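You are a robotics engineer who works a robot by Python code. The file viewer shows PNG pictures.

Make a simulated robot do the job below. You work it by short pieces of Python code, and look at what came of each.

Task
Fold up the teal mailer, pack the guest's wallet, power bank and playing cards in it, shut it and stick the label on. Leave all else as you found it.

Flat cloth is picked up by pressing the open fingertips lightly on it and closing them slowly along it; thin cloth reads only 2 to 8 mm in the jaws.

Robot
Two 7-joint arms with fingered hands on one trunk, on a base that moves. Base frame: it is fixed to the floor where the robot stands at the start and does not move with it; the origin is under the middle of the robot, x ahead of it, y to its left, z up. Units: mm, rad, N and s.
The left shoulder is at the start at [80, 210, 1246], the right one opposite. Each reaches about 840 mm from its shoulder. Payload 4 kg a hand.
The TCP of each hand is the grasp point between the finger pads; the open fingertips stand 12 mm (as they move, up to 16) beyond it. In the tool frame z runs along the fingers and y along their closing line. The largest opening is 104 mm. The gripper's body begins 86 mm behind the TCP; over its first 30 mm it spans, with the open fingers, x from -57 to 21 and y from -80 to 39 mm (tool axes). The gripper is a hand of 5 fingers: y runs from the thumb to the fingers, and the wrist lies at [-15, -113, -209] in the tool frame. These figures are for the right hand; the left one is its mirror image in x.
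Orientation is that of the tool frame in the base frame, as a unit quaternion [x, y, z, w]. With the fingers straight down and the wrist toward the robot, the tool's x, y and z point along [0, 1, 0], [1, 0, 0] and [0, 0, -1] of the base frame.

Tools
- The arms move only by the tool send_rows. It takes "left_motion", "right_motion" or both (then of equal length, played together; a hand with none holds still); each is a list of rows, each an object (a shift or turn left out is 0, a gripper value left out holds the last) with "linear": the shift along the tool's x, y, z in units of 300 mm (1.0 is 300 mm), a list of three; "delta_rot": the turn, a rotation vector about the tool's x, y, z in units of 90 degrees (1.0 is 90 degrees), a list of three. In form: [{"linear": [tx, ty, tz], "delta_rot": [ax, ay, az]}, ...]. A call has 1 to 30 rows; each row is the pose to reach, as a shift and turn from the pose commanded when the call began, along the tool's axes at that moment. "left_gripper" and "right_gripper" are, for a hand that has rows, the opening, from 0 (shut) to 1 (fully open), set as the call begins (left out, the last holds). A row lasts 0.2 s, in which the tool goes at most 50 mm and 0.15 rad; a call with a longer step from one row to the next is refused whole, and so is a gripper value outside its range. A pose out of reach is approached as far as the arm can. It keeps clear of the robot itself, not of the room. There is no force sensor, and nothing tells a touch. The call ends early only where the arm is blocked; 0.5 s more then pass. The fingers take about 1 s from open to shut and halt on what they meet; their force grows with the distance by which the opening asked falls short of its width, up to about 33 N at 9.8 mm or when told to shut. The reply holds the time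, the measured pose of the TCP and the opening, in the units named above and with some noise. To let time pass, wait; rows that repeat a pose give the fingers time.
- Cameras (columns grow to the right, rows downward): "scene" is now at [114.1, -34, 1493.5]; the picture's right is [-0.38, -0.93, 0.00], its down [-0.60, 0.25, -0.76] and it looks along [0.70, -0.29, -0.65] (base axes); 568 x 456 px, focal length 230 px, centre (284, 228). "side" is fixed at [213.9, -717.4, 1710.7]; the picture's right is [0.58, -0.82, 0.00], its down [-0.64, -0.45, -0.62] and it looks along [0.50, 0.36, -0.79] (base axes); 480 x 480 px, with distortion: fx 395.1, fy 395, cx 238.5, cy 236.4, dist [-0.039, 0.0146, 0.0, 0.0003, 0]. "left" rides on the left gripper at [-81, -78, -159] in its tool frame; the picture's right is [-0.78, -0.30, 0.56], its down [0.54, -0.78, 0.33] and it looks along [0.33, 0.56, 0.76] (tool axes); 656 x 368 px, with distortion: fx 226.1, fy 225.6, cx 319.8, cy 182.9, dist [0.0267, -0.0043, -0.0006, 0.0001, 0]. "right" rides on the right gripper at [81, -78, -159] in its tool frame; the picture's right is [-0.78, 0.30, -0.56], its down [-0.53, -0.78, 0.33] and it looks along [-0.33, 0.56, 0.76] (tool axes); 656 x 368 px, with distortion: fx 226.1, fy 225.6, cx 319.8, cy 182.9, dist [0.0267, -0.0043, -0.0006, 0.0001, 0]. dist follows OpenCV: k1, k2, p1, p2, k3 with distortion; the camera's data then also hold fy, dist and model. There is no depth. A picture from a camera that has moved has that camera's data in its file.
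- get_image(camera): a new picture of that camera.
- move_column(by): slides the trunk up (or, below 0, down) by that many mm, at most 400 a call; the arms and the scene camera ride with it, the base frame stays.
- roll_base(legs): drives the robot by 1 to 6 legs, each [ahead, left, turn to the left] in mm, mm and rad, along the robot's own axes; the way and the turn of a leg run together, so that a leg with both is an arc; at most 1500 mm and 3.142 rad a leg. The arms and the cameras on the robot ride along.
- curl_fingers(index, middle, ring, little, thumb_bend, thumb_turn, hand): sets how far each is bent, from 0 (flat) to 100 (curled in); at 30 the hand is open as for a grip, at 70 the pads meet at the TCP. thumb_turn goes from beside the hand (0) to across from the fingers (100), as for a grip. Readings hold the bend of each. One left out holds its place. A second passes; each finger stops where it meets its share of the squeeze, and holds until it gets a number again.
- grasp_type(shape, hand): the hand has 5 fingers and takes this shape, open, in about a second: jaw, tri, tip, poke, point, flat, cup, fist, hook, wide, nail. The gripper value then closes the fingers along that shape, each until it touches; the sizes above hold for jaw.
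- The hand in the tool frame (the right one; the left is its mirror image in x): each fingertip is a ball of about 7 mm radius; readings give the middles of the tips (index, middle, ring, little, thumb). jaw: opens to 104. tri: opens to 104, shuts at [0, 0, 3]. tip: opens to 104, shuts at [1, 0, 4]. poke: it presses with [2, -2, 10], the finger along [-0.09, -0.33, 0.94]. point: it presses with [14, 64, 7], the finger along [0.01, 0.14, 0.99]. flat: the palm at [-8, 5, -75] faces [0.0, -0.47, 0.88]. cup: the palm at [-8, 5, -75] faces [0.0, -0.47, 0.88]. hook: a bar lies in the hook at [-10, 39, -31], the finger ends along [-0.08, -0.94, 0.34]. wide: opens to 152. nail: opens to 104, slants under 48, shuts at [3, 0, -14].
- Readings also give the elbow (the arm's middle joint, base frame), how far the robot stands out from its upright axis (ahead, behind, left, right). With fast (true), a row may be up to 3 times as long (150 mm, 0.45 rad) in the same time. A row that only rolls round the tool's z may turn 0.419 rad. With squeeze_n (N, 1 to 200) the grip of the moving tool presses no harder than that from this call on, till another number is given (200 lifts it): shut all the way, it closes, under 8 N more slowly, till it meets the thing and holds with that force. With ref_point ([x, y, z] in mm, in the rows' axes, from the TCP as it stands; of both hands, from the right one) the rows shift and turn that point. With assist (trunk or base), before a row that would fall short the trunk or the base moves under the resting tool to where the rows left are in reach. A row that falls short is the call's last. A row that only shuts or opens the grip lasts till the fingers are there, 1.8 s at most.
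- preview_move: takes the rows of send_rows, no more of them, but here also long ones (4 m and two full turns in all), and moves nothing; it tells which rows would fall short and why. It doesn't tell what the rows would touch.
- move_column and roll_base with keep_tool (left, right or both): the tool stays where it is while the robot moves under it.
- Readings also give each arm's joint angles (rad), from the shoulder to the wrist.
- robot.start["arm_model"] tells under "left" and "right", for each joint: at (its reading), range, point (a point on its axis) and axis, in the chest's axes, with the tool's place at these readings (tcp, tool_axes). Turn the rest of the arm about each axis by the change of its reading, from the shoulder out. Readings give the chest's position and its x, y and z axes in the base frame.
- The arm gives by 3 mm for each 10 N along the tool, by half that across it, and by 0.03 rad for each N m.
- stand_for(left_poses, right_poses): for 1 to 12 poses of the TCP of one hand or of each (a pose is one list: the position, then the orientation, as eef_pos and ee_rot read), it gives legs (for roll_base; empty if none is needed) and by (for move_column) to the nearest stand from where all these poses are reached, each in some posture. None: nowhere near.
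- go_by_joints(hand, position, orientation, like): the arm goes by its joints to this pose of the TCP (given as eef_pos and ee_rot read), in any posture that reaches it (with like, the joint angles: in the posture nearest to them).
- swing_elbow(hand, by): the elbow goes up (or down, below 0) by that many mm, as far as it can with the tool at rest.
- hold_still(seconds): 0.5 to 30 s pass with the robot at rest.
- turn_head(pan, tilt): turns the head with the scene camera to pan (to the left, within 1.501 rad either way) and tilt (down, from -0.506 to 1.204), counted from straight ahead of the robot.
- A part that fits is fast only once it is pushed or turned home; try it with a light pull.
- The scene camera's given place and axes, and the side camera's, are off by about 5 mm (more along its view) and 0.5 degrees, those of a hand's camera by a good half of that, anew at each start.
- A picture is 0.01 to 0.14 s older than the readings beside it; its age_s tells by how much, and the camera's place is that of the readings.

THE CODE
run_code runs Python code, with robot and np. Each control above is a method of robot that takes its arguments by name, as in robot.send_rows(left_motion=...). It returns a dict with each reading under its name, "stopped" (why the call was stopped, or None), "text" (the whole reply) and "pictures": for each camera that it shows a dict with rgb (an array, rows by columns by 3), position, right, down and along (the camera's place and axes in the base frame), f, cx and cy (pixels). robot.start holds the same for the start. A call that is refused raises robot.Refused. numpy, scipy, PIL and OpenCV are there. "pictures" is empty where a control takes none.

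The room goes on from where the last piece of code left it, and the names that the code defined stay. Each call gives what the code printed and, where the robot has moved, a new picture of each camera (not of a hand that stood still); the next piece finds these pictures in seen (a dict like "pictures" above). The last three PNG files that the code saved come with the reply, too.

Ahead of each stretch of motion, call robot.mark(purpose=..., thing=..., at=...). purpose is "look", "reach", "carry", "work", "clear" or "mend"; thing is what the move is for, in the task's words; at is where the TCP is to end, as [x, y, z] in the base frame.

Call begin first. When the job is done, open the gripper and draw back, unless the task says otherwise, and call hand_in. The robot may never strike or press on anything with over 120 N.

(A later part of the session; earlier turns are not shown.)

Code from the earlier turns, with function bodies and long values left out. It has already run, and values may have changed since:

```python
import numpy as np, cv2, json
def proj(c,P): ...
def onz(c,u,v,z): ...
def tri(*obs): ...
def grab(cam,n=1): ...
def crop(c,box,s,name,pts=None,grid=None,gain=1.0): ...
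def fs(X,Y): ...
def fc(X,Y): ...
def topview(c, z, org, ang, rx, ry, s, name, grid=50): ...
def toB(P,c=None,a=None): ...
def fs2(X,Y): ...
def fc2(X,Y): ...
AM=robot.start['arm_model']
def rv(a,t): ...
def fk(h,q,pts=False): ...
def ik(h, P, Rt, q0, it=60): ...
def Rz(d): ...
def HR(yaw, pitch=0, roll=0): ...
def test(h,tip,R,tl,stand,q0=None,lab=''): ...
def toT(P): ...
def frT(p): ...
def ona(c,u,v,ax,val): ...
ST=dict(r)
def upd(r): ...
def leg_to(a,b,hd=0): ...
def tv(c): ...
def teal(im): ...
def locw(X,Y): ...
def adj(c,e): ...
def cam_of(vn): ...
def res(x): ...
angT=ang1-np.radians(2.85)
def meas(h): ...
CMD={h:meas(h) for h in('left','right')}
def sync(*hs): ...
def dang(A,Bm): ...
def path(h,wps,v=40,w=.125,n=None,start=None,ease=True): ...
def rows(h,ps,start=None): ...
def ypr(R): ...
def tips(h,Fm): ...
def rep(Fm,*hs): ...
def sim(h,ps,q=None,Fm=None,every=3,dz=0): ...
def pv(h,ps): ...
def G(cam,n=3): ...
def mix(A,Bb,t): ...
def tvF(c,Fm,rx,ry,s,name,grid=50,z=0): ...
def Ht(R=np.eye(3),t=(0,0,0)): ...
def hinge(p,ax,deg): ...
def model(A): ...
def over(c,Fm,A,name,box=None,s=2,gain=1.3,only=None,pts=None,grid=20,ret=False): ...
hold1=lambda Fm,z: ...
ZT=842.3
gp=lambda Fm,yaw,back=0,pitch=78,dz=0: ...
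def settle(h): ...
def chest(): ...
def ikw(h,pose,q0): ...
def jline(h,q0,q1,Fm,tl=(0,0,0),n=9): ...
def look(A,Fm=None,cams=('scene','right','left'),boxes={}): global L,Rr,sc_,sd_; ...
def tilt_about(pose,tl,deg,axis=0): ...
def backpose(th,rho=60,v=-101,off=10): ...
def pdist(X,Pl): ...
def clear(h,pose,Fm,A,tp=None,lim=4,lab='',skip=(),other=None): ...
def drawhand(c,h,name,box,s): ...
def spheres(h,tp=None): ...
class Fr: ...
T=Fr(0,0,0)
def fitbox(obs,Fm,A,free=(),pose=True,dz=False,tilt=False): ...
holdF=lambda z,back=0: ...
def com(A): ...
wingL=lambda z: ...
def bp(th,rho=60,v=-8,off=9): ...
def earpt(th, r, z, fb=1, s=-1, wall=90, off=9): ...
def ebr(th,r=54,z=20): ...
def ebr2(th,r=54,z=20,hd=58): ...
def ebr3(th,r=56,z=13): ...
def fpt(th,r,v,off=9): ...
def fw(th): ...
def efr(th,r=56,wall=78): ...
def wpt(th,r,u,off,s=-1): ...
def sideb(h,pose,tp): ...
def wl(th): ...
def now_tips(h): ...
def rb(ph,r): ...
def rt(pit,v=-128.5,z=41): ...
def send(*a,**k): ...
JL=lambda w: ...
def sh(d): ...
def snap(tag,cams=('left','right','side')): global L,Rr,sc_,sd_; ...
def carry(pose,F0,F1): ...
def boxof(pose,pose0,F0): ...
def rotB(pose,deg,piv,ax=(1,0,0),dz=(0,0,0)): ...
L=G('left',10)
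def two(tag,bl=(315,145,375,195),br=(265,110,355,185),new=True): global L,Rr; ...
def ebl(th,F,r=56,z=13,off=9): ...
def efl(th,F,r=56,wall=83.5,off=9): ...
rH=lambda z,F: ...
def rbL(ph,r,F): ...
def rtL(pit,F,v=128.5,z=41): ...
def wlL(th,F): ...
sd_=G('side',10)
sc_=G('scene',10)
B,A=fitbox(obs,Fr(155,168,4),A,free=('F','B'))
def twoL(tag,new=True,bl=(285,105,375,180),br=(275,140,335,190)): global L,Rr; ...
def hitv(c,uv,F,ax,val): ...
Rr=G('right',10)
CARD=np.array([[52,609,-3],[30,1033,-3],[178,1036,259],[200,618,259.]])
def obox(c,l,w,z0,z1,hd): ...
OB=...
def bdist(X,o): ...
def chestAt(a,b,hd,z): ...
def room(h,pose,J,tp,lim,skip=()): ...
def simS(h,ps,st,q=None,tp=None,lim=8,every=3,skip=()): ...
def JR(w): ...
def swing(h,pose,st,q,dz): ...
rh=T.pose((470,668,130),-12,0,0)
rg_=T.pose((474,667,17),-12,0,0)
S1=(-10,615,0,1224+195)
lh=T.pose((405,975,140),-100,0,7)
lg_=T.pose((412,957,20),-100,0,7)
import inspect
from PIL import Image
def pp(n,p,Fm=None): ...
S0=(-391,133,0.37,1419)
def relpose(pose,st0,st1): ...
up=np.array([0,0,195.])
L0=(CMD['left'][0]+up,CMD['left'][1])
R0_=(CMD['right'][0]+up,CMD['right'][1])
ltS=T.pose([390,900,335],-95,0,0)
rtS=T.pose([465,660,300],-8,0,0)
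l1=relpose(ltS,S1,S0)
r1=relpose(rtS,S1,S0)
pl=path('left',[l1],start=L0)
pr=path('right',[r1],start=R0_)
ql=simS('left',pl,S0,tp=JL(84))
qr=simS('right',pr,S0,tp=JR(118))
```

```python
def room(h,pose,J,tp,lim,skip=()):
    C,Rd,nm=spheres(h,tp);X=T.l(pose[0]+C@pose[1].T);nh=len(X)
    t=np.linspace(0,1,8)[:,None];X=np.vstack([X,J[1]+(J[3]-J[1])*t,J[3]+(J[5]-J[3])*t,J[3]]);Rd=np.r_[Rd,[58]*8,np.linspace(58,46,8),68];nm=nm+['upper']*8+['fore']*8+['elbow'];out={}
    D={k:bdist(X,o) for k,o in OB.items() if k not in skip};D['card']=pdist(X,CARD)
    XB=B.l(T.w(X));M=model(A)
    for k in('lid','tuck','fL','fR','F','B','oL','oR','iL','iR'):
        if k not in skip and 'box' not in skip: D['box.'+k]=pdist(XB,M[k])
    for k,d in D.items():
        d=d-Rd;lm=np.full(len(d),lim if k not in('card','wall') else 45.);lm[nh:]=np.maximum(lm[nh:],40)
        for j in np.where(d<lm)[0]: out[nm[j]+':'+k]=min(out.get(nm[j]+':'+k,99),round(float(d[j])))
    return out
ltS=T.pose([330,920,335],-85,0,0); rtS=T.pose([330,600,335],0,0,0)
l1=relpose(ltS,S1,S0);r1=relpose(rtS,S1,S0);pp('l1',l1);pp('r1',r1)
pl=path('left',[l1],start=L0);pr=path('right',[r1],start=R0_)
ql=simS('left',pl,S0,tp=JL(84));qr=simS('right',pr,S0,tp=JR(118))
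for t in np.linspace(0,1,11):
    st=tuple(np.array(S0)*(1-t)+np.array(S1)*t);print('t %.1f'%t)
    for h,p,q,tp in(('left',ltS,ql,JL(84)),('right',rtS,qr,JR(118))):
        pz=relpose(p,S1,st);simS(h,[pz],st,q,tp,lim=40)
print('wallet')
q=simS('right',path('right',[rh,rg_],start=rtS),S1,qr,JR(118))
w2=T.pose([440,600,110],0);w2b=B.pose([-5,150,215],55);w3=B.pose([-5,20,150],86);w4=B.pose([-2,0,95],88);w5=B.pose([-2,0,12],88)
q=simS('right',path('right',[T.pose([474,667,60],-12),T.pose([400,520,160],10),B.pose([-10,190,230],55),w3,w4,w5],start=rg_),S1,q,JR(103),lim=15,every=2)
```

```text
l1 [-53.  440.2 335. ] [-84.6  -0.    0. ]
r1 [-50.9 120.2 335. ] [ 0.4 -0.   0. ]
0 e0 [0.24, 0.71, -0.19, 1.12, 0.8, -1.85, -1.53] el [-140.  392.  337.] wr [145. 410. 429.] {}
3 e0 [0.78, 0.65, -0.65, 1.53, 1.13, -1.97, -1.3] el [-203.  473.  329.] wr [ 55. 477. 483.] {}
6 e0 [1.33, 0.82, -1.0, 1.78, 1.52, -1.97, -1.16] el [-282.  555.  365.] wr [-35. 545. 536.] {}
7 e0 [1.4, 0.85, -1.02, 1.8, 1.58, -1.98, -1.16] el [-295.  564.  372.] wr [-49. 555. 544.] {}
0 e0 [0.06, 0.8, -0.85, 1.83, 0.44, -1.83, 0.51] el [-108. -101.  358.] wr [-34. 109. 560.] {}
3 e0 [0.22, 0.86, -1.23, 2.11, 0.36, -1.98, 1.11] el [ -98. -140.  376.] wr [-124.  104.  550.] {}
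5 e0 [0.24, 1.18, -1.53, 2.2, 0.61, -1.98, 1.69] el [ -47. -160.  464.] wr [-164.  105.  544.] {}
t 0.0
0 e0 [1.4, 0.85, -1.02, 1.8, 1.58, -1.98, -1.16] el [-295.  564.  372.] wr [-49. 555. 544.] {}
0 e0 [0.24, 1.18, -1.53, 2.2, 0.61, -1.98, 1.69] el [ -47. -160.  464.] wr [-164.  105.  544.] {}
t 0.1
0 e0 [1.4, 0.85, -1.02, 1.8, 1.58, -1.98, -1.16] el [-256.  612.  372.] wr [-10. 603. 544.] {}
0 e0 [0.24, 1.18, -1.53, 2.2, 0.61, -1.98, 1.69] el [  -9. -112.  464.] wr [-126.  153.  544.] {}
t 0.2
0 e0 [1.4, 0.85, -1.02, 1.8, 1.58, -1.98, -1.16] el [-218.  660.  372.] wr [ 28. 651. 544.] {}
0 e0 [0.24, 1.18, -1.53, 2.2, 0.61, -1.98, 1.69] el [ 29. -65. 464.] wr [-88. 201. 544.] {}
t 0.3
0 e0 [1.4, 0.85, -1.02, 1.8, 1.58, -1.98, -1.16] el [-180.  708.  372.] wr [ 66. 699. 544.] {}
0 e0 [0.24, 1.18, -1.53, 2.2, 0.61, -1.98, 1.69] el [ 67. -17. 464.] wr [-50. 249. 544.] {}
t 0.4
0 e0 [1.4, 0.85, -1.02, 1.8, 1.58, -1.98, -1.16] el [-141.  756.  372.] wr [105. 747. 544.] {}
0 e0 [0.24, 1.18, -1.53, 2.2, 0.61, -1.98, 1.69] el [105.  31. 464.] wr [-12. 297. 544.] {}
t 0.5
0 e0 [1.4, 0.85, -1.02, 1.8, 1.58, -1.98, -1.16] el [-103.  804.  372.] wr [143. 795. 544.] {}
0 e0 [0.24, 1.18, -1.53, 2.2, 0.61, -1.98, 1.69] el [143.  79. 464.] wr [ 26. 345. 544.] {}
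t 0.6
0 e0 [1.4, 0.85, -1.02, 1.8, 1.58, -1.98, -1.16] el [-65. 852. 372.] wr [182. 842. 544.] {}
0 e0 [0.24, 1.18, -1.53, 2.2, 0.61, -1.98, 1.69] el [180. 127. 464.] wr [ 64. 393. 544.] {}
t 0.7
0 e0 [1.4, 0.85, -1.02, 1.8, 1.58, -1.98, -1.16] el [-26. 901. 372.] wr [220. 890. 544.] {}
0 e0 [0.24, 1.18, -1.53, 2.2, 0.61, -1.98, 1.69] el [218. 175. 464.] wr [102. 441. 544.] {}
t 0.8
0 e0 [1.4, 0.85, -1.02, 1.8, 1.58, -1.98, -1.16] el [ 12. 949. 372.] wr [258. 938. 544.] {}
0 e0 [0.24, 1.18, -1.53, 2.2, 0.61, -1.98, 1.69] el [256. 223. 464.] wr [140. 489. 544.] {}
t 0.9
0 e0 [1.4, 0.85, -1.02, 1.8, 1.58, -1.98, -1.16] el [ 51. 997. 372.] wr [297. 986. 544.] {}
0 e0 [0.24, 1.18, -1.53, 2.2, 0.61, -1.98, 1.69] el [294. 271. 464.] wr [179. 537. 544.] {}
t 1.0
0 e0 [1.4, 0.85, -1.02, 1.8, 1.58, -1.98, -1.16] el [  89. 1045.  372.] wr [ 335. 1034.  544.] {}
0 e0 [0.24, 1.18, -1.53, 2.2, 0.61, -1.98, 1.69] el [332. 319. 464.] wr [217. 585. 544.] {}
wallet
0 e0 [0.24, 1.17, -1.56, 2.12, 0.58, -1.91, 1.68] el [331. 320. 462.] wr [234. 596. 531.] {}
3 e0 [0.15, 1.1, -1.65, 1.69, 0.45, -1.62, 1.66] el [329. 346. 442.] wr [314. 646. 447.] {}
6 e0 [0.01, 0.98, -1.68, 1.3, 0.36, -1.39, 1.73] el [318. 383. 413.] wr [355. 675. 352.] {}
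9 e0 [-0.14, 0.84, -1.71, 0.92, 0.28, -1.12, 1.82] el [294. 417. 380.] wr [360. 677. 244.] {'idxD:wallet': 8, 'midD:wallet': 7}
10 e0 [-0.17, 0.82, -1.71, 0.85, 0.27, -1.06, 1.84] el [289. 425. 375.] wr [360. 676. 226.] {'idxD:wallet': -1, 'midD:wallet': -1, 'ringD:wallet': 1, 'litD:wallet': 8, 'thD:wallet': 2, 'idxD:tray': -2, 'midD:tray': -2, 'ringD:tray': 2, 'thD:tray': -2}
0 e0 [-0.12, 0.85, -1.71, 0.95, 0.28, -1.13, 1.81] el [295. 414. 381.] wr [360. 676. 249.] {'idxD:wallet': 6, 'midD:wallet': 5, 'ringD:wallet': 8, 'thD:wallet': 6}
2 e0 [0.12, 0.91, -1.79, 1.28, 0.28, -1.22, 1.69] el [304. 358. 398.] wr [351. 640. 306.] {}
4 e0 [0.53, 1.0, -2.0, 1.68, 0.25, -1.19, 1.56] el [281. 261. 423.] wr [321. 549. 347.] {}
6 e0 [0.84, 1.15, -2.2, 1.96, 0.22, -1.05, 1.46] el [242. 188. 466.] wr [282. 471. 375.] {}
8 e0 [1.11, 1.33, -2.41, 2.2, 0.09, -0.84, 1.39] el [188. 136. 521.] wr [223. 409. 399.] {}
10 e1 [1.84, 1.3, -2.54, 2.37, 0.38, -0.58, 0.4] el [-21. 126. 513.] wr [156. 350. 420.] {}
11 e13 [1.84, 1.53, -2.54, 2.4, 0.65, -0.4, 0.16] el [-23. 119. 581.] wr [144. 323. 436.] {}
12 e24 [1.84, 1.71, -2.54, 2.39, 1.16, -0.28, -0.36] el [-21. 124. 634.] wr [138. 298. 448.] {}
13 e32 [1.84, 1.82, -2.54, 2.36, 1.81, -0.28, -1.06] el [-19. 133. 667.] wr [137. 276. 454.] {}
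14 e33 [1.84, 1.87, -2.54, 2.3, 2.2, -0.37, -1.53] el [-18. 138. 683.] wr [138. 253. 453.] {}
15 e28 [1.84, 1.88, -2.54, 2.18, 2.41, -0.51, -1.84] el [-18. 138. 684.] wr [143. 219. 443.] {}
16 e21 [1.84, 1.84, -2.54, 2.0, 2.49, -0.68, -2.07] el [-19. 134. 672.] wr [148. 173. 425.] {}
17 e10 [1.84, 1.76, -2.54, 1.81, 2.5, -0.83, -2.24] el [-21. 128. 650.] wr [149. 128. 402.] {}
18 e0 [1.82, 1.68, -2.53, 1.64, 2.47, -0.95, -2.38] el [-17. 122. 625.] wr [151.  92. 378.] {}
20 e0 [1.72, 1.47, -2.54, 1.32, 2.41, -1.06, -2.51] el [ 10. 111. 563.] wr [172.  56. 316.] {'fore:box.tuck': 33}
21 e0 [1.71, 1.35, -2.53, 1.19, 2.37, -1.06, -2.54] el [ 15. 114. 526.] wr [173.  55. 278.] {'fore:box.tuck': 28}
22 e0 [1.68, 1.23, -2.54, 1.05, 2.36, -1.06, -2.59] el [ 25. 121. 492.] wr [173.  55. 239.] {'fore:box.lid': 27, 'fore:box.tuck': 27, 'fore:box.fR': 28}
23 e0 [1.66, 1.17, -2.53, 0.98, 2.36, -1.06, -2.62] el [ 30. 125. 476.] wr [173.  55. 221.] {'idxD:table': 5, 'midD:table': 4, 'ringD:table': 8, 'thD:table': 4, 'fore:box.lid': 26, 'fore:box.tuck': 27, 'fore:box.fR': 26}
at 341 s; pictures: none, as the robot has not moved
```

```python
print(np.round(AM['right']['point']),np.round(AM['right']['range'],2))
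J=fk('right',np.array([0,.8,-.8,0.03,0,0,0]),True)[2];print(np.linalg.norm(J[5]-J[1]),np.linalg.norm(J[3]-J[1]),np.linalg.norm(J[5]-J[3]))
def evalp(h,ps,st,q,tp,skip=()):
    C,Ax=chestAt(*st);rg=np.array(AM[h]['range']);em=0;mm=9;worst={};qs=[]
    for P,R in ps:
        q,e,er,J=ik(h,Ax.T@(P-C),Ax.T@R,q,60);W=T.l(J@Ax.T+C);em=max(em,e+100*er);mm=min(mm,np.min(np.minimum(q-rg[:,0],rg[:,1]-q)));qs.append(q)
        for k,v in room(h,(P,R),W,tp,12,skip).items(): worst[k]=min(worst.get(k,99),v)
    return em,mm,worst,np.array(qs)
q0=np.array(ST['right_joint angles'])
wp=path('right',[T.pose([474,667,60],-12),T.pose([400,540,170],15),B.pose([20,190,245],55),w3,w4,B.pose([-2,0,22],88)],start=T.pose([474,667,22],-12),v=45,w=.2)[::2]
for st in [(-60,560,0,1400),(-100,540,10,1380),(-100,540,20,1380),(-150,520,20,1340),(-150,520,30,1340),(-150,560,30,1340),(-200,500,30,1300),(-100,600,20,1380),(-120,600,30,1380),(-60,620,10,1419),(-80,660,20,1419)]:
    C,Ax=chestAt(*st);tr=relpose(R0_,S0,st)
    ap=path('right',[T.pose([470,668,130],-12),T.pose([474,667,22],-12)],start=tr)[::2]
    e1,m1,o1,qs=evalp('right',ap,st,q0,JR(118),('wallet','tray'))
    e2,m2,o2,qs2=evalp('right',wp,st,qs[-1],JR(103),('wallet','tray'))
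    print(st,'reach e%.0f m%.2f'%(e1,m1),o1,'| carry e%.0f m%.2f'%(e2,m2),o2,qs2[0].round(2).tolist(),qs2[-1].round(2).tolist())
```

```text
[[  77. -209.   70.]
 [  77. -209.    0.]
 [  92. -210.  -88.]
 [ 108. -205. -299.]
 [ 134. -222. -206.]
 [ 223. -272.  -29.]
 [ 265. -272.  -85.]] [[-1.9  1.9]
 [-1.1  2.2]
 [-2.6  2.6]
 [ 0.   2.6]
 [-2.9  2.9]
 [-2.   2. ]
 [-3.   3. ]]
599.288923005168 300.62225880180284 300.66159972621324
(-60, 560, 0, 1400) reach e0 m0.26 {'upper:box.tuck': 18, 'fore:box.tuck': 18, 'elbow:box.tuck': 8, 'thD:cards': 10} | carry e0 m0.03 {'elbow:box.tuck': 38, 'fore:box.tuck': 28, 'fore:box.lid': 29, 'fore:box.fR': 32} [-0.49, 0.78, -0.87, 0.6, -0.07, -1.07, 1.46] [-1.1, -0.6, 1.51, 1.29, 1.14, -1.71, -2.23]
(-100, 540, 10, 1380) reach e0 m0.24 {'upper:box.tuck': 35, 'fore:box.tuck': 35, 'elbow:box.tuck': 25, 'thD:cards': 10} | carry e0 m0.03 {'elbow:box.tuck': 38, 'elbow:box.fL': 38, 'fore:box.tuck': 28, 'fore:box.lid': 29, 'fore:box.fR': 32} [-0.31, 0.79, -0.83, 0.65, -0.09, -1.12, 1.41] [-0.92, -0.63, 1.5, 1.36, 1.18, -1.73, -2.17]
(-100, 540, 20, 1380) reach e0 m0.22 {'thD:cards': 10} | carry e0 m0.03 {'upper:box.fL': 30, 'fore:box.fL': 30, 'elbow:box.fL': 20, 'fore:box.tuck': 28, 'fore:box.lid': 29, 'fore:box.fR': 32} [-0.03, 0.65, -0.83, 0.9, -0.18, -1.22, 1.39] [-0.67, -0.69, 1.46, 1.34, 1.22, -1.73, -2.25]
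(-150, 520, 20, 1340) reach e0 m0.23 {'thD:card': 20, 'elbow:box.fL': 34, 'thD:cards': 10} | carry e0 m0.03 {'upper:box.fL': 27, 'fore:box.fL': 26, 'elbow:box.fL': 17, 'elbow:box.lid': 33, 'elbow:box.tuck': 36, 'fore:box.tuck': 28, 'fore:box.lid': 29, 'fore:box.fR': 31} [-0.1, 0.83, -0.77, 0.72, -0.09, -1.19, 1.32] [-0.82, -0.69, 1.56, 1.44, 1.26, -1.78, -2.06]
(-150, 520, 30, 1340) reach e0 m0.21 {'thM:card': 36, 'thD:card': -1, 'elbow:box.fL': 27, 'upper:box.fL': 37, 'fore:box.fL': 37, 'thD:cards': 10} | carry e0 m0.03 {'elbow:box.fL': 6, 'upper:box.fL': 16, 'fore:box.fL': 16, 'fore:box.tuck': 28, 'fore:box.lid': 29, 'fore:box.fR': 32} [0.17, 0.68, -0.76, 0.97, -0.17, -1.28, 1.28] [-0.59, -0.76, 1.53, 1.39, 1.31, -1.78, -2.15]
(-150, 560, 30, 1340) reach e0 m0.21 {'thM:card': 37, 'thD:card': 0, 'elbow:box.fL': 33, 'fore:card': 42, 'thD:cards': 10} | carry e0 m0.03 {'fore:card': 41, 'upper:box.fL': 35, 'fore:box.fL': 35, 'elbow:box.fL': 25, 'fore:box.tuck': 28, 'fore:box.lid': 29, 'fore:box.fR': 32} [0.3, 0.59, -0.77, 1.1, -0.2, -1.28, 1.19] [-0.69, -0.84, 1.6, 1.24, 1.36, -1.78, -2.24]
(-200, 500, 30, 1300) reach e0 m0.22 {'idxP:card': 4, 'idxD:card': 13, 'midP:card': 19, 'midD:card': 27, 'ringP:card': 32, 'ringD:card': 38, 'thM:card': 18, 'thD:card': 12, 'palm:card': 21, 'upper:box.fL': 29, 'fore:box.fL': 29, 'elbow:box.fL': 19, 'thD:cards': 10, 'fore:card': 41} | carry e120 m0.03 {'fore:card': 41, 'upper:box.fL': 21, 'fore:box.fL': 14, 'elbow:box.fL': 11, 'elbow:box.lid': 37, 'elbow:box.F': 34, 'elbow:box.oL': 32, 'elbow:box.iL': 33, 'fore:box.tuck': -40, 'fore:box.lid': -22, 'fore:box.fR': -23} [0.1, 0.87, -0.7, 0.77, -0.08, -1.25, 1.22] [1.84, 0.44, -0.65, 1.25, 0.75, -1.98, -2.17]
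(-100, 600, 20, 1380) reach e0 m0.22 {'thD:cards': 10, 'fore:card': 42} | carry e0 m0.03 {'fore:card': 42, 'fore:box.tuck': 28, 'fore:box.lid': 29, 'fore:box.fR': 32} [0.19, 0.51, -0.86, 1.1, -0.24, -1.21, 1.26] [-0.85, -0.8, 1.59, 1.1, 1.3, -1.73, -2.38]
(-120, 600, 30, 1380) reach e0 m0.20 {'fore:card': 30, 'thD:cards': 10} | carry e0 m0.03 {'fore:card': 30, 'fore:box.tuck': 28, 'fore:box.lid': 29, 'fore:box.fR': 32} [0.45, 0.41, -0.82, 1.2, -0.29, -1.2, 1.17] [-0.73, -0.85, 1.62, 0.98, 1.34, -1.73, -2.45]
(-60, 620, 10, 1419) reach e0 m0.24 {'thD:cards': 10} | carry e0 m0.03 {'fore:box.tuck': 28, 'fore:box.lid': 29, 'fore:box.fR': 32} [-0.0, 0.5, -0.92, 0.98, -0.24, -1.12, 1.36] [-1.05, -0.74, 1.61, 0.98, 1.23, -1.67, -2.47]
(-80, 660, 20, 1419) reach e0 m0.21 {'fore:card': 18, 'thD:cards': 10} | carry e0 m0.03 {'fore:card': 19, 'fore:box.tuck': 28, 'fore:box.lid': 29, 'fore:box.fR': 32} [0.43, 0.32, -0.91, 1.19, -0.34, -1.07, 1.17] [-1.06, -0.86, 1.68, 0.66, 1.34, -1.65, -2.66]
at 341 s; pictures: none, as the robot has not moved
```

```python
ql0=np.array(ST['left_joint angles'])
wp=path('right',[T.pose([474,667,60],-12),T.pose([400,560,120],10),B.pose([25,260,150],50),B.pose([-8,120,135],75),B.pose([-4,15,115],87),B.pose([-2,0,70],88),B.pose([-2,0,22],88)],start=T.pose([474,667,22],-12),v=45,w=.2)
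for st in [(-70,682,-15,1400),(-70,660,-15,1419),(-50,660,-20,1419),(-32,682,-25,1419),(-50,640,-25,1400),(-100,660,-15,1380),(-80,640,-30,1380),(-100,640,0,1400),(-40,680,-35,1419)]:
    C,Ax=chestAt(*st);tr=relpose(T.pose([330,600,335],0),S1,st)
    ap=path('right',[T.pose([470,668,130],-12),T.pose([474,667,22],-12)],start=tr)[::2]
    e1,m1,o1,qs=evalp('right',ap,st,np.array([0.22, 0.86, -1.23, 2.11, 0.36, -1.98, 1.11]),JR(118),('wallet','tray'))
    e2,m2,o2,qs2=evalp('right',wp,st,qs[-1],JR(103),('wallet','tray'))
    tl=relpose(T.pose([330,920,335],-85),S1,st)
    e3,m3,o3,qs3=evalp('left',path('left',[lh,lg_],start=tl)[::2],st,np.array([1.4, 0.85, -1.02, 1.8, 1.58, -1.98, -1.16]),JL(84),('pb','tray'))
    print(st,'reach e%.0f m%.2f'%(e1,m1),o1,'\n    carry e%.0f m%.2f'%(e2,m2),o2,qs2[0].round(2).tolist(),qs2[len(qs2)//2].round(2).tolist(),qs2[-1].round(2).tolist(),'\n    left e%.0f'%e3,o3,qs3[-1].round(2).tolist())
```

```text
(-70, 682, -15, 1400) reach e0 m0.03 {'thD:card': 41, 'thD:cards': 10} 
    carry e0 m0.03 {'fore:box.tuck': 27, 'fore:box.lid': 26, 'fore:box.fR': 27} [-0.35, 0.91, -1.46, 0.67, 0.34, -0.91, 1.44] [1.14, 1.56, -2.54, 2.03, 1.11, -0.1, -0.13] [1.1, 1.07, -2.1, 0.55, 2.19, -1.39, -2.54] 
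    left e0 {'elbow:card': 4, 'upper:card': 14, 'fore:card': -11} [1.32, 0.66, -1.15, 0.92, 1.26, -1.47, -2.11]
(-70, 660, -15, 1419) reach e0 m0.03 {'thD:cards': 10, 'fore:card': 41} 
    carry e0 m0.03 {'fore:box.tuck': 27, 'fore:box.lid': 26, 'fore:box.fR': 27} [-0.5, 0.92, -1.44, 0.49, 0.38, -0.83, 1.46] [1.12, 1.44, -2.54, 2.01, 0.68, -0.18, 0.25] [1.11, 1.04, -2.11, 0.59, 2.18, -1.32, -2.52] 
    left e0 {'fore:card': 10, 'elbow:card': 20, 'upper:card': 30} [1.28, 0.69, -1.12, 0.78, 1.29, -1.45, -2.22]
(-50, 660, -20, 1419) reach e0 m0.03 {'thD:cards': 10, 'fore:card': 42} 
    carry e0 m0.03 {'fore:box.tuck': 27, 'fore:box.lid': 26, 'fore:box.fR': 27} [-0.59, 0.93, -1.46, 0.49, 0.39, -0.83, 1.47] [1.04, 1.44, -2.54, 2.01, 0.67, -0.18, 0.26] [1.02, 1.04, -2.12, 0.6, 2.18, -1.32, -2.52] 
    left e0 {'elbow:card': 8, 'upper:card': 18, 'fore:card': -1, 'idxD:table': 12} [1.5, 0.62, -1.18, 0.83, 1.24, -1.45, -2.27]
(-32, 682, -25, 1419) reach e0 m0.03 {'thD:cards': 10, 'fore:card': 42} 
    carry e0 m0.03 {'fore:box.tuck': 27, 'fore:box.lid': 26, 'fore:box.fR': 27} [-0.58, 0.91, -1.5, 0.57, 0.38, -0.84, 1.46] [0.99, 1.48, -2.54, 1.97, 1.14, -0.13, -0.22] [0.87, 1.02, -2.08, 0.43, 2.2, -1.39, -2.6] 
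    left e0 {'upper:card': -3, 'fore:card': -21, 'elbow:card': -13, 'idxD:table': 12} [1.71, 0.47, -1.07, 0.98, 1.03, -1.55, -2.28]
(-50, 640, -25, 1400) reach e0 m0.03 {'thD:cards': 10, 'fore:card': 43} 
    carry e0 m0.03 {'fore:box.tuck': 27, 'fore:box.lid': 26, 'fore:box.fR': 27} [-0.79, 0.99, -1.43, 0.33, 0.5, -0.8, 1.39] [0.85, 1.47, -2.46, 2.04, 0.65, -0.24, 0.4] [0.94, 1.09, -2.12, 0.74, 2.17, -1.28, -2.41] 
    left e0 {'upper:card': 14, 'fore:card': -4, 'elbow:card': 4} [1.72, 0.69, -1.25, 0.92, 1.29, -1.55, -2.26]
(-100, 660, -15, 1380) reach e0 m0.03 {'thD:card': 37, 'thD:cards': 10, 'fore:card': 28} 
    carry e0 m0.17 {'fore:card': 42, 'fore:box.tuck': 27, 'fore:box.lid': 26, 'fore:box.fR': 27} [-0.49, 1.0, -1.39, 0.47, 0.44, -0.86, 1.35] [1.08, 1.54, -2.39, 2.04, 1.14, -0.23, -0.07] [1.09, 1.12, -2.07, 0.68, 2.18, -1.36, -2.42] 
    left e0 {'elbow:card': 4, 'fore:card': -10, 'upper:card': 14} [1.21, 0.77, -1.08, 0.79, 1.32, -1.5, -2.14]
(-80, 640, -30, 1380) reach e15 m0.03 {'thD:cards': 10, 'fore:card': 22} 
    carry e12 m0.03 {'fore:card': 27, 'fore:box.tuck': 27, 'fore:box.lid': 26, 'fore:box.fR': 27} [-0.98, 1.08, -1.34, 0.06, 0.63, -0.68, 1.18] [0.79, 1.39, -2.22, 1.96, 1.23, -0.43, -0.17] [0.71, 1.09, -2.0, 0.62, 2.16, -1.36, -2.37] 
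    left e0 {'upper:card': -3, 'fore:card': -21, 'elbow:card': -13, 'idxD:table': 12} [1.7, 0.71, -1.11, 0.82, 1.25, -1.57, -2.29]
(-100, 640, 0, 1400) reach e0 m0.03 {'thD:card': 38, 'thD:cards': 10} 
    carry e0 m0.03 {'upper:box.tuck': 39, 'fore:box.tuck': 27, 'elbow:box.tuck': 29, 'fore:box.lid': 26, 'fore:box.fR': 27} [-0.13, 0.89, -1.45, 0.73, 0.29, -0.99, 1.51] [1.52, 1.44, -2.54, 2.12, 0.7, -0.25, 0.14] [1.51, 1.11, -2.19, 0.81, 2.16, -1.28, -2.46] 
    left e0 {'fore:card': 37, 'idxD:table': 12, 'elbow:card': 43} [0.55, 0.93, -1.0, 0.18, 1.51, -1.37, -2.39]
(-40, 680, -35, 1419) reach e12 m0.03 {'thD:cards': 10, 'fore:card': 23} 
    carry e1 m0.03 {'fore:card': 39, 'fore:box.tuck': 28, 'fore:box.lid': 27, 'fore:box.fR': 28} [-0.99, 0.99, -1.39, 0.09, 0.6, -0.62, 1.22] [0.67, 1.5, -2.48, 1.86, 1.67, -0.12, -0.61] [0.41, 0.97, -1.95, 0.06, 2.24, -1.51, -2.68] 
    left e46 {'elbow:card': -32, 'upper:card': -22, 'fore:card': -22} [1.78, 0.41, -0.65, 1.0, 0.77, -1.74, -2.42]
at 341 s; pictures: none, as the robot has not moved
```

```python
S0=(-391,133,0.37,1440);up=np.array([0,0,216.])
L0=(CMD['left'][0]+up,CMD['left'][1]);R0_=(CMD['right'][0]+up,CMD['right'][1])
ltS=T.pose([400,960,300],-100,0,0); rtS=T.pose([440,665,335],-5,0,0)
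for st in [(-40,680,0,1440),(-20,680,0,1440),(-50,700,0,1440),(-40,650,0,1440),(-30,640,5,1440),(-60,720,0,1440),(-40,720,5,1440)]:
    out=[]
    for h,p0,q,tr,ps,tp,sk in(('left',L0,ql0,ltS,[lh,lg_],JL(84),('pb','tray')),('right',R0_,q0,rtS,[rh,T.pose([474,667,19],-12)],JR(118),('wallet','tray'))):
        e0,m0,o0,qs=evalp(h,path(h,[relpose(tr,st,S0)],start=p0),S0,q,tp)
        w={}
        for t in np.linspace(0,1,14):
            s_=tuple(np.array(S0)*(1-t)+np.array(st)*t)
            for k,v in evalp(h,[relpose(tr,st,s_)],s_,qs[-1],tp)[2].items(): w[k]=min(w.get(k,99),v)
        e1,m1,o1,qs1=evalp(h,path(h,ps,start=tr),st,qs[-1],tp,sk)
        print(st,h,'pre e%.0f'%e0,o0,qs[-1].round(2).tolist(),'drive',w,'| down e%.0f'%e1,o1,qs1[-1].round(2).tolist())
```

```text
(-40, 680, 0, 1440) left pre e0 {} [0.91, 0.85, -0.83, 1.35, 1.33, -1.98, -1.51] drive {'thD:card': 30, 'idxD:card': 29, 'midD:card': 30, 'ringD:card': 42} | down e0 {'elbow:card': 26, 'fore:card': 17, 'upper:card': 36, 'idxD:table': 12} [0.75, 0.64, -0.91, 0.6, 1.21, -1.34, -2.25]
(-40, 680, 0, 1440) right pre e0 {} [0.07, 0.72, -0.88, 1.77, 0.05, -1.82, 0.91] drive {} | down e0 {'fore:card': 34, 'thD:cards': 10, 'idxD:table': 12, 'midD:table': 11, 'thD:table': 12} [-0.07, 0.5, -1.01, 0.84, -0.24, -0.93, 1.4]
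(-20, 680, 0, 1440) left pre e0 {} [1.0, 0.83, -0.9, 1.43, 1.36, -1.98, -1.49] drive {'thD:card': 31, 'idxD:card': 32, 'midD:card': 28, 'ringD:card': 36} | down e0 {'elbow:card': 20, 'fore:card': 10, 'upper:card': 30, 'idxD:table': 12} [0.87, 0.59, -1.0, 0.72, 1.2, -1.35, -2.22]
(-20, 680, 0, 1440) right pre e0 {} [0.07, 0.68, -0.91, 1.84, 0.03, -1.87, 0.93] drive {} | down e0 {'fore:card': 38, 'thD:cards': 10, 'idxD:table': 12, 'midD:table': 11, 'thD:table': 12} [-0.02, 0.45, -1.05, 0.92, -0.28, -0.97, 1.41]
(-50, 700, 0, 1440) left pre e0 {} [0.83, 0.83, -0.77, 1.34, 1.28, -1.98, -1.49] drive {'thD:card': 29, 'idxD:card': 30, 'midD:card': 34} | down e0 {'elbow:card': 25, 'fore:card': 15, 'upper:card': 35, 'idxD:table': 12} [0.68, 0.63, -0.84, 0.59, 1.18, -1.33, -2.22]
(-50, 700, 0, 1440) right pre e0 {} [0.13, 0.7, -0.87, 1.78, 0.06, -1.8, 0.85] drive {} | down e0 {'fore:card': 24, 'thD:cards': 10, 'idxD:table': 12, 'midD:table': 11, 'thD:table': 12} [-0.01, 0.49, -0.99, 0.85, -0.24, -0.89, 1.34]
(-40, 650, 0, 1440) left pre e0 {} [0.97, 0.9, -0.87, 1.28, 1.37, -1.98, -1.58] drive {'thD:card': 30, 'midD:card': 31, 'ringD:card': 41, 'idxD:card': 29} | down e0 {'fore:card': 27, 'elbow:card': 35, 'idxD:table': 12, 'upper:card': 45} [0.76, 0.7, -0.93, 0.5, 1.27, -1.35, -2.33]
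(-40, 650, 0, 1440) right pre e0 {} [-0.03, 0.76, -0.88, 1.7, 0.05, -1.83, 0.98] drive {} | down e0 {'thD:cards': 10, 'idxD:table': 12, 'midD:table': 11, 'thD:table': 12, 'fore:card': 44} [-0.2, 0.56, -0.99, 0.75, -0.2, -0.94, 1.47]
(-30, 640, 5, 1440) left pre e0 {} [0.85, 0.92, -0.85, 1.23, 1.36, -1.98, -1.61] drive {'thD:card': 30, 'idxD:card': 29, 'midD:card': 33} | down e0 {'fore:card': 33, 'elbow:card': 40, 'idxD:table': 12} [0.62, 0.74, -0.89, 0.41, 1.28, -1.35, -2.36]
(-30, 640, 5, 1440) right pre e0 {} [0.04, 0.71, -0.89, 1.78, 0.01, -1.89, 1.0] drive {'elbow:box.tuck': 33} | down e0 {'thD:cards': 10, 'idxD:table': 12, 'midD:table': 11, 'thD:table': 12} [-0.08, 0.49, -1.02, 0.86, -0.26, -1.0, 1.49]
(-60, 720, 0, 1440) left pre e0 {} [0.74, 0.81, -0.7, 1.33, 1.23, -1.98, -1.46] drive {'thD:card': 30, 'idxD:card': 35, 'midD:card': 41} | down e0 {'elbow:card': 24, 'fore:card': 14, 'upper:card': 34, 'idxD:table': 12} [0.6, 0.63, -0.76, 0.57, 1.14, -1.31, -2.19]
(-60, 720, 0, 1440) right pre e0 {} [0.19, 0.7, -0.86, 1.78, 0.08, -1.77, 0.8] drive {} | down e0 {'fore:card': 14, 'thD:cards': 10, 'idxD:table': 12, 'midD:table': 11, 'thD:table': 12} [0.05, 0.49, -0.98, 0.85, -0.24, -0.86, 1.27]
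(-40, 720, 5, 1440) left pre e0 {} [0.64, 0.8, -0.7, 1.34, 1.22, -1.98, -1.45] drive {'thD:card': 30, 'idxD:card': 40} | down e0 {'elbow:card': 23, 'fore:card': 13, 'upper:card': 33, 'idxD:table': 12} [0.51, 0.62, -0.76, 0.6, 1.13, -1.31, -2.18]
(-40, 720, 5, 1440) right pre e0 {} [0.3, 0.6, -0.88, 1.93, 0.02, -1.84, 0.78] drive {} | down e0 {'fore:card': 11, 'thD:cards': 10, 'idxD:table': 12, 'midD:table': 11, 'thD:table': 12} [0.27, 0.35, -1.02, 1.02, -0.33, -0.9, 1.24]
at 341 s; pictures: none, as the robot has not moved
```

```python
S1=(-35,630,0,1440)
robot.mark(purpose='clear',thing='teal mailer',at=(CMD['left'][0]+[0,0,216]).tolist())
r=upd(robot.move_column(by=216));print(r['stopped']);sync();rep(B);print(ST['chest position'],ST['robot x, y, heading'],ST['trunk travel left (down, up)'])
snap('risen',('left','right','side','scene'))
over(sd_,B,A,'a.png',box=(230,230,480,480),s=4.5);over(L,B,A,'b.png');over(Rr,B,A,'c.png')
```

```text
None
left tcp [-10.9 116.6 229.5] ypr [-99.3   0.1  -0.1] dev [0. 0. 0.] 0.000 w 27.5 [60.0, 60.0, 60.0, 60.0, 59.0, 100.0] 
   tips [[-20.2, 97.9, 225.7], [-2.9, 95.3, 225.4], [13.3, 91.9, 229.6], [26.3, 88.4, 241.2], [-8.0, 137.3, 226.5]] 
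   q [0.22, 0.74, -0.218, 1.052, 0.812, -1.81, -1.545] elbow [-132.   390.   362.7]
right tcp [-110.3    9.2  358.2] ypr [28.1 -8.3 -0.1] dev [0. 0. 0.] 0.000 w 96.0 [29.0, 100.0, 100.0, 100.0, 99.0, 87.0] 
   tips [[-62.6, 50.5, 349.7], [-104.9, 1.2, 415.6], [-98.2, -13.3, 420.6], [-92.6, -23.7, 426.1], [-88.1, 41.4, 380.5]] 
   q [0.04, 0.834, -0.831, 1.782, 0.496, -1.815, 0.466] elbow [-99.1 -99.4 383.7]
[29.3, -575.1, 1437.2] [26.0, -571.6, -0.275] [-814.0, 26.0]
at 345 s; pictures: scene, right, left, side, a.png, b.png, c.png
```

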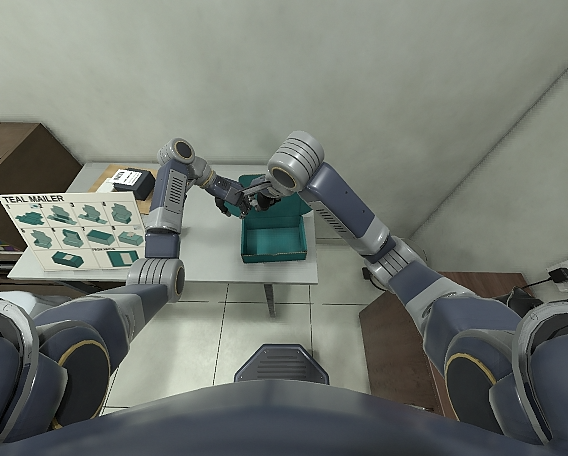

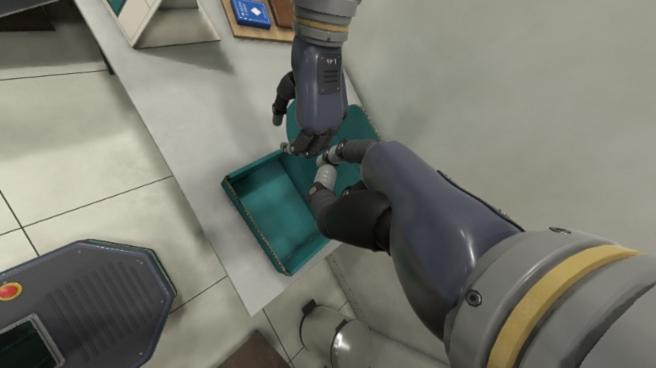

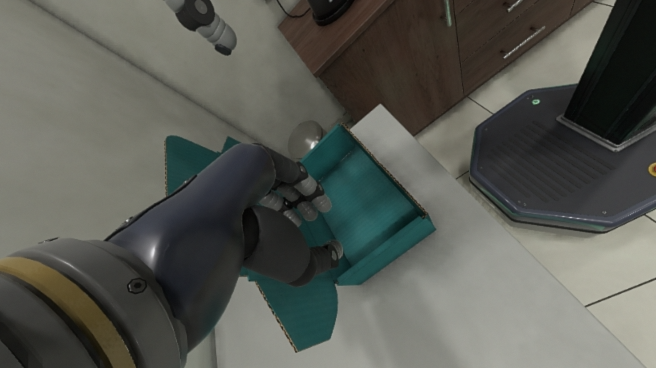

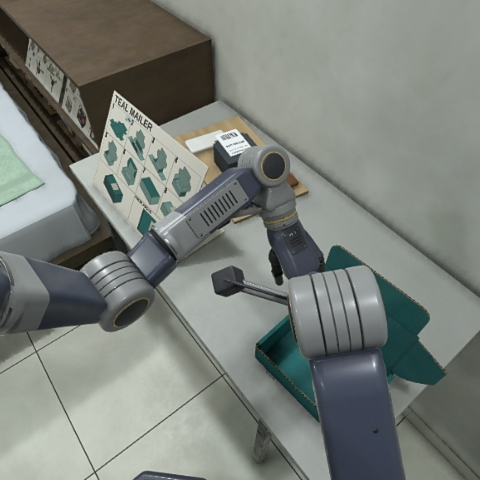

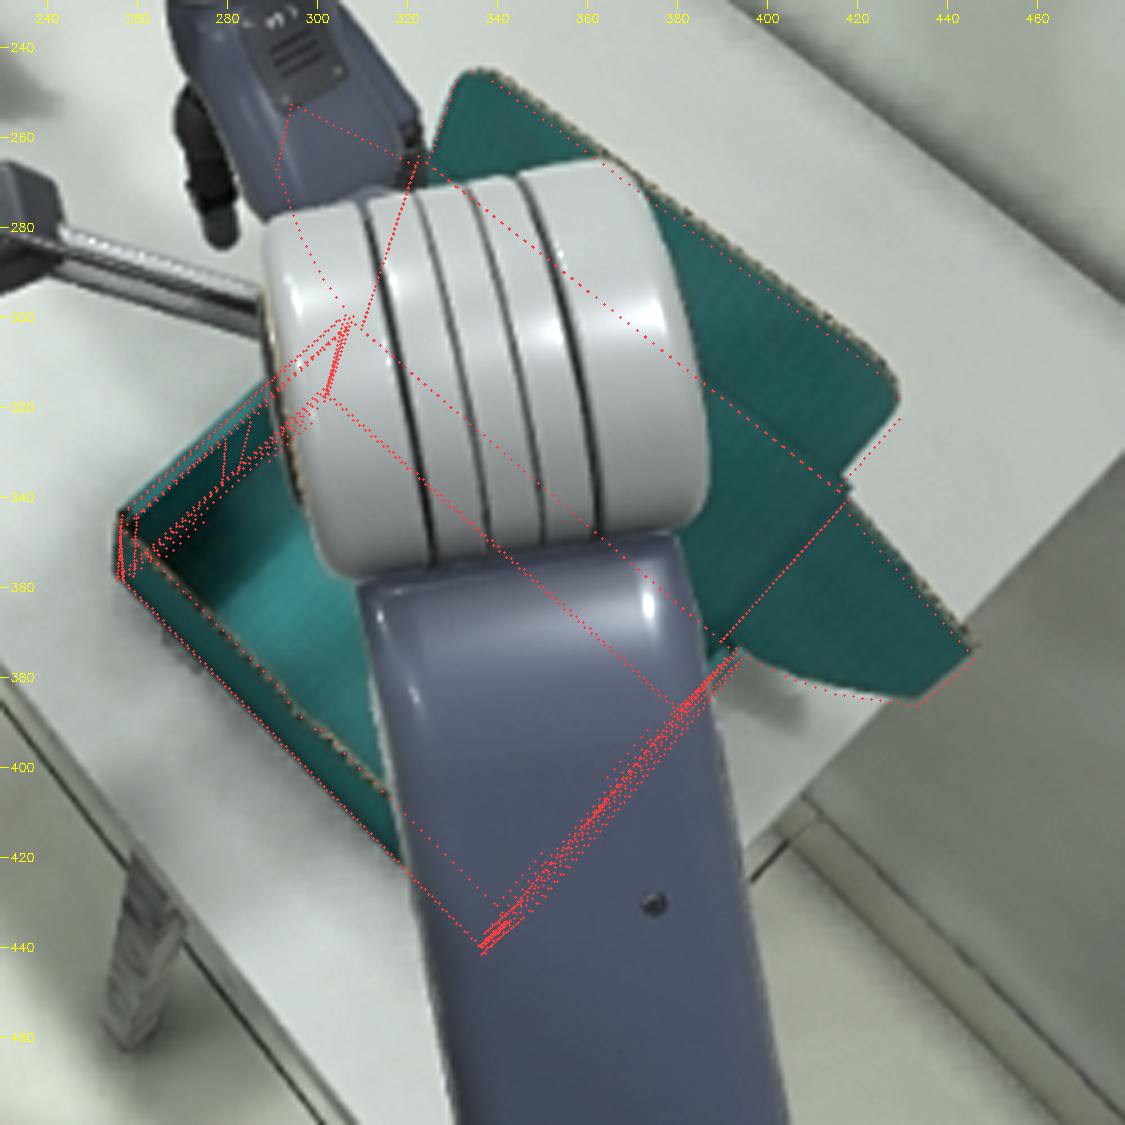

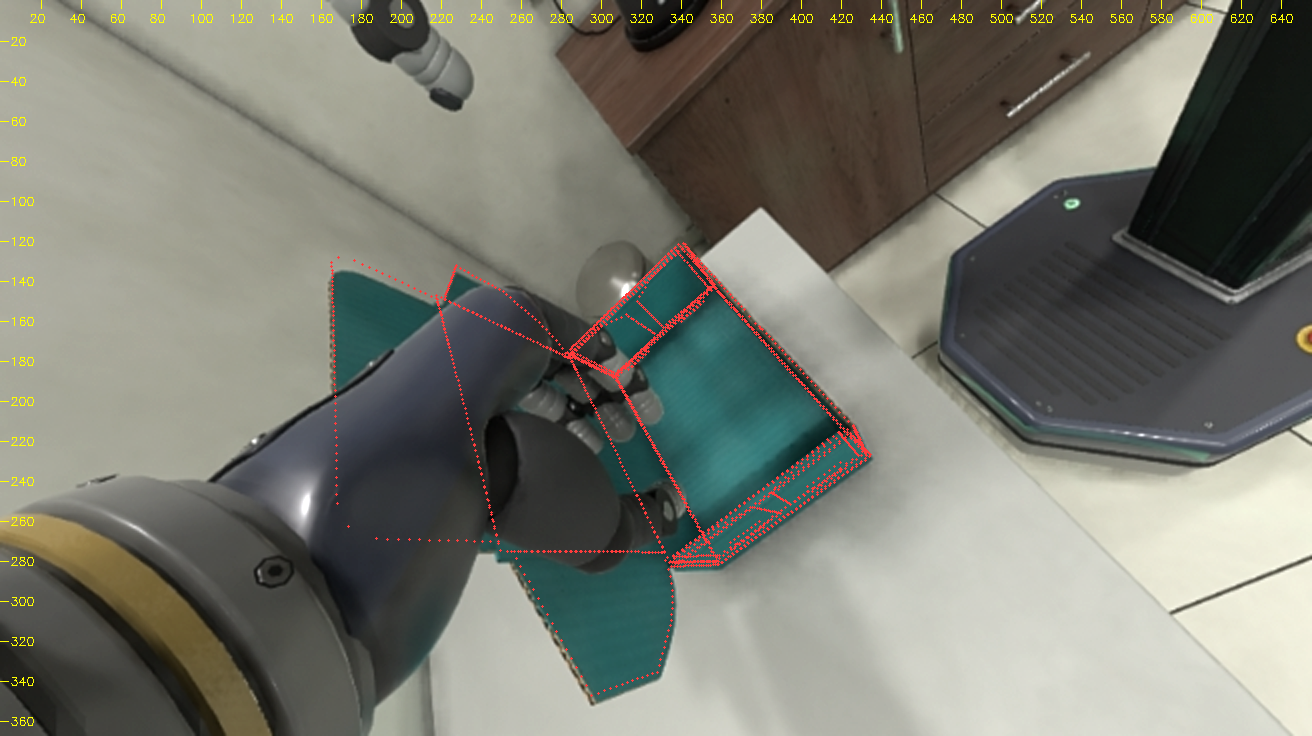

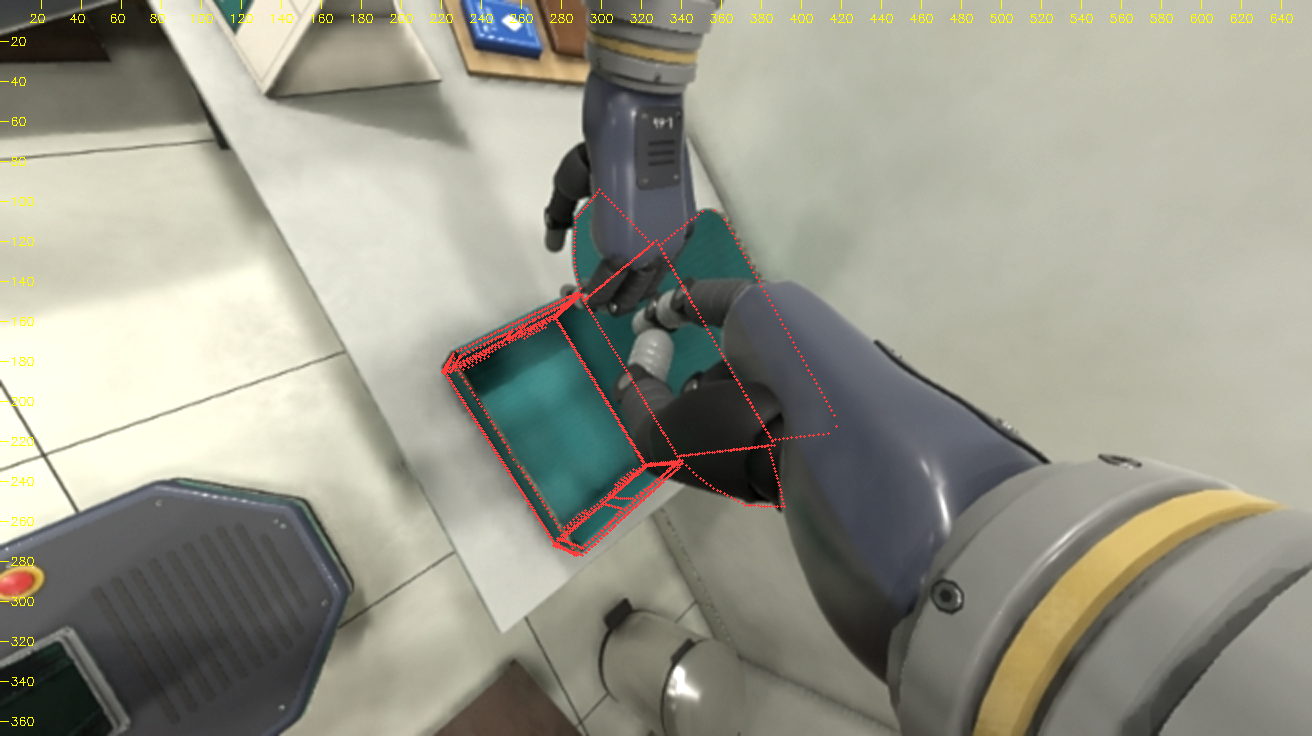

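```python
def standnow():
    C,Ax=chest();p=T.l(C);return (p[0],p[1],float(np.degrees(ST['robot x, y, heading'][2]-angT)),C[2])
S0=standnow();print(S0)
ltS=T.pose([400,950,322],-100,0,0); rtS=T.pose([440,650,335],-8,0,0)
l1=relpose(ltS,S1,S0);r1=relpose(rtS,S1,S0);pp('l1',l1);pp('r1',r1)
pl=path('left',[l1]);pr=path('right',[r1],n=len(pl))
ok=True
for h,ps,tr,tp in(('left',pl,ltS,JL(84)),('right',pr,rtS,JR(130))):
    e,m,o,qs=evalp(h,ps,S0,np.array(ST[h+'_joint angles']),tp);w={}
    for t in np.linspace(0,1,25):
        s_=tuple(np.array(S0)*(1-t)+np.array(S1)*t)
        for k,v in evalp(h,[relpose(tr,S1,s_)],s_,qs[-1],tp)[2].items(): w[k]=min(w.get(k,99),v)
    print(h,e,o,w);ok&=e<2 and not o and min(list(w.values())+[99])>25
if ok:
    robot.mark(purpose='reach',thing='wallet and power bank',at=rtS[0].tolist())
    send(left=pl,right=pr,lg=84/104)
    upd(robot.grasp_type(shape='wide',hand='right'));rep(T)
    w={}
    for h,tr in(('left',ltS),('right',rtS)):
        for t in np.linspace(0,1,25):
            s_=tuple(np.array(S0)*(1-t)+np.array(S1)*t)
            for k,v in evalp(h,[relpose(tr,S1,s_)],s_,np.array(ST[h+'_joint angles']),None)[2].items(): w[h+k]=min(w.get(h+k,99),v)
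    print(w,leg_to(*S1[:3]))
```

```text
(np.float64(-386.92525669251904), np.float64(130.62178465051713), 0.36721803250712065, np.float64(1437.2))
l1 [ 46.  453.4 319.2] [-99.6  -0.    0. ]
r1 [ 87.9 153.7 332.2] [-7.6 -0.   0. ]
left 0.0754092421920781 {} {}
right 0.010628547857459623 {} {'elbow:box.tuck': 39}
left tcp [ 47.3 453.5 321.3] ypr [-99.3   0.1   0.2] dev [1.3 0.1 2.1] 0.007 w 83.3 [38.0, 38.0, 38.0, 38.0, 38.0, 99.0] 
   tips [[33.2, 406.4, 317.6], [50.3, 403.3, 318.1], [66.8, 400.0, 321.4], [81.0, 397.7, 338.3], [55.8, 503.1, 317.6]] 
   q [1.0, 0.942, -0.867, 1.314, 1.422, -2.009, -1.55] elbow [-199.4  547.5  413.9]
right tcp [ 87.2 154.2 333.5] ypr [-7.3 -0.   0.2] dev [-0.8  0.5  1.3] 0.007 w 126.8 [14.0, 20.0, 20.0, 19.0, 0.0, 81.0] 
   tips [[169.2, 149.8, 347.0], [162.2, 133.3, 344.4], [157.9, 117.2, 346.0], [146.3, 101.6, 359.2], [9.2, 165.4, 343.8]] 
   q [-0.054, 0.761, -0.88, 1.705, 0.021, -1.869, 1.031] elbow [-111.5  -80.   375. ]
{'rightelbow:box.tuck': 39} [357.6586766472505, 495.78958122807904, -0.006409163739944823]
at 348 s; pictures: scene, right, left, side
```

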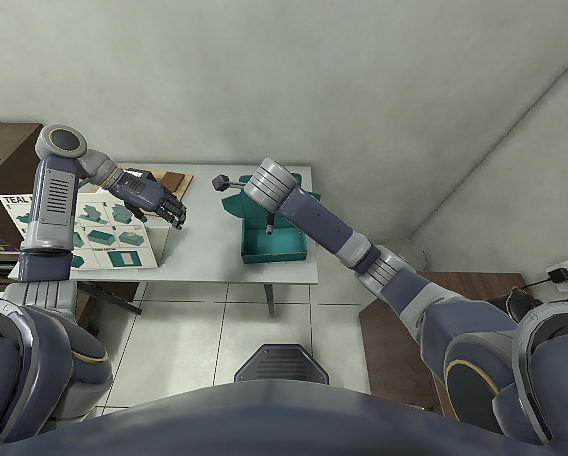

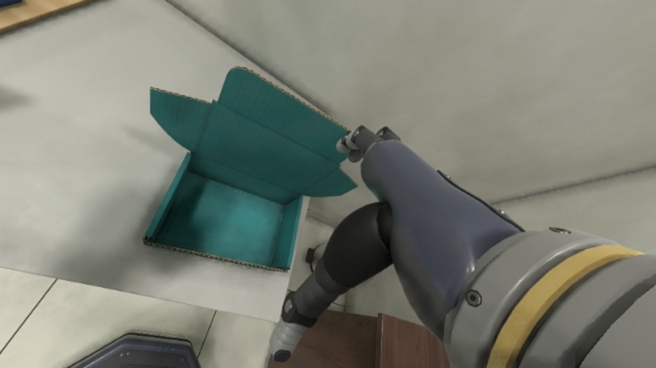

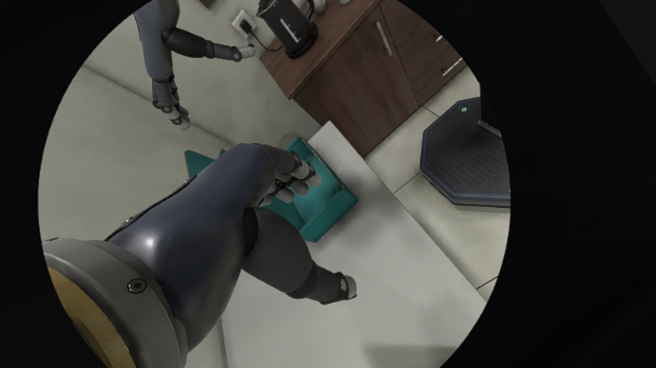

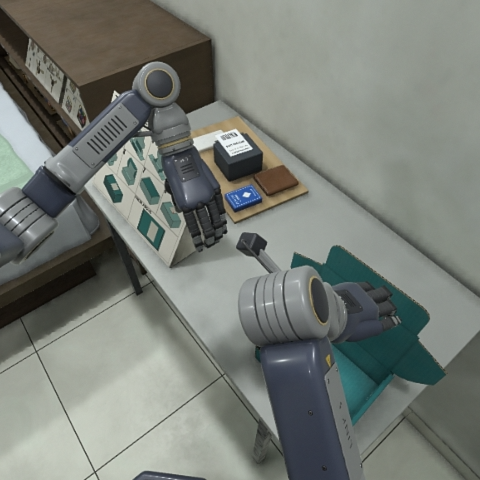

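```python
robot.mark(purpose='reach',thing='wallet and power bank',at=rtS[0].tolist())
r=upd(robot.roll_base(legs=[leg_to(*S1[:3])]));print(r['stopped'],r['text'][:300]);sync();print(standnow());rep(T)
snap('tray',('left','right','side','scene'))
def obpts(k):
    o=OB[k];return T.w(np.array([np.r_[o['c'],o['z']]+o['R']@(o['h']*[sx,sy,1]) for sx,sy in((-1,-1),(1,-1),(1,1),(-1,1))]))
P=np.vstack([obpts(k) for k in('wallet','cards','pb','label','printer')])
over(sc_,B,None,'a.png',box=(140,110,380,290),s=5.5,pts=P,gain=1.15,grid=10);over(L,B,None,'b.png',pts=P,gain=1.1);over(Rr,B,None,'c.png',pts=P,gain=1.1)
```

```text
None t: 351.6
left_eef_pos: [1024.3, -22.4, 1161.4]
left_ee_rot: [0.974, -0.227, 0.002, 0.002]
left_width: 83.3
left_shape: jaw
left_bend: [38.0, 38.0, 38.0, 38.0, 38.0, 99.0]
left_fingertips: [[-6.3, 48.8, 3.7], [11.1, 49.1, 3.3], [27.9, 49.6, 0.1], [42.4, 49.6, -16.8], [0.4, -50.3, 3.6]]
left_joint ang
(np.float64(-20.02823024652371), np.float64(623.7081584077795), -0.2057397626236999, np.float64(1440.2))
left tcp [415.4 937.9 319.1] ypr [-100.1    0.2    0.3] dev [0. 0. 0.] 0.000 w 83.3 [38.0, 38.0, 38.0, 38.0, 38.0, 99.0] 
   tips [[400.7, 891.0, 315.5], [417.8, 887.6, 316.0], [434.2, 884.2, 319.3], [448.4, 881.7, 336.3], [424.7, 987.3, 315.4]] 
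   q [1.002, 0.941, -0.867, 1.323, 1.422, -2.011, -1.546] elbow [ 171.2 1032.4  408.6]
right tcp [452.7 634.9 334.2] ypr [-8.1  0.1  0.1] dev [0. 0. 0.] 0.000 w 152.0 [14.0, 16.0, 12.0, 1.0, 0.0, 100.0] 
   tips [[534.6, 629.5, 347.8], [533.1, 612.1, 347.1], [531.6, 595.8, 351.2], [521.0, 579.7, 369.2], [370.4, 647.0, 349.0]] 
   q [-0.051, 0.759, -0.881, 1.714, 0.021, -1.873, 1.03] elbow [249.6 403.8 371.1]
at 352 s; pictures: scene, right, left, side, a.png, b.png, c.png
```

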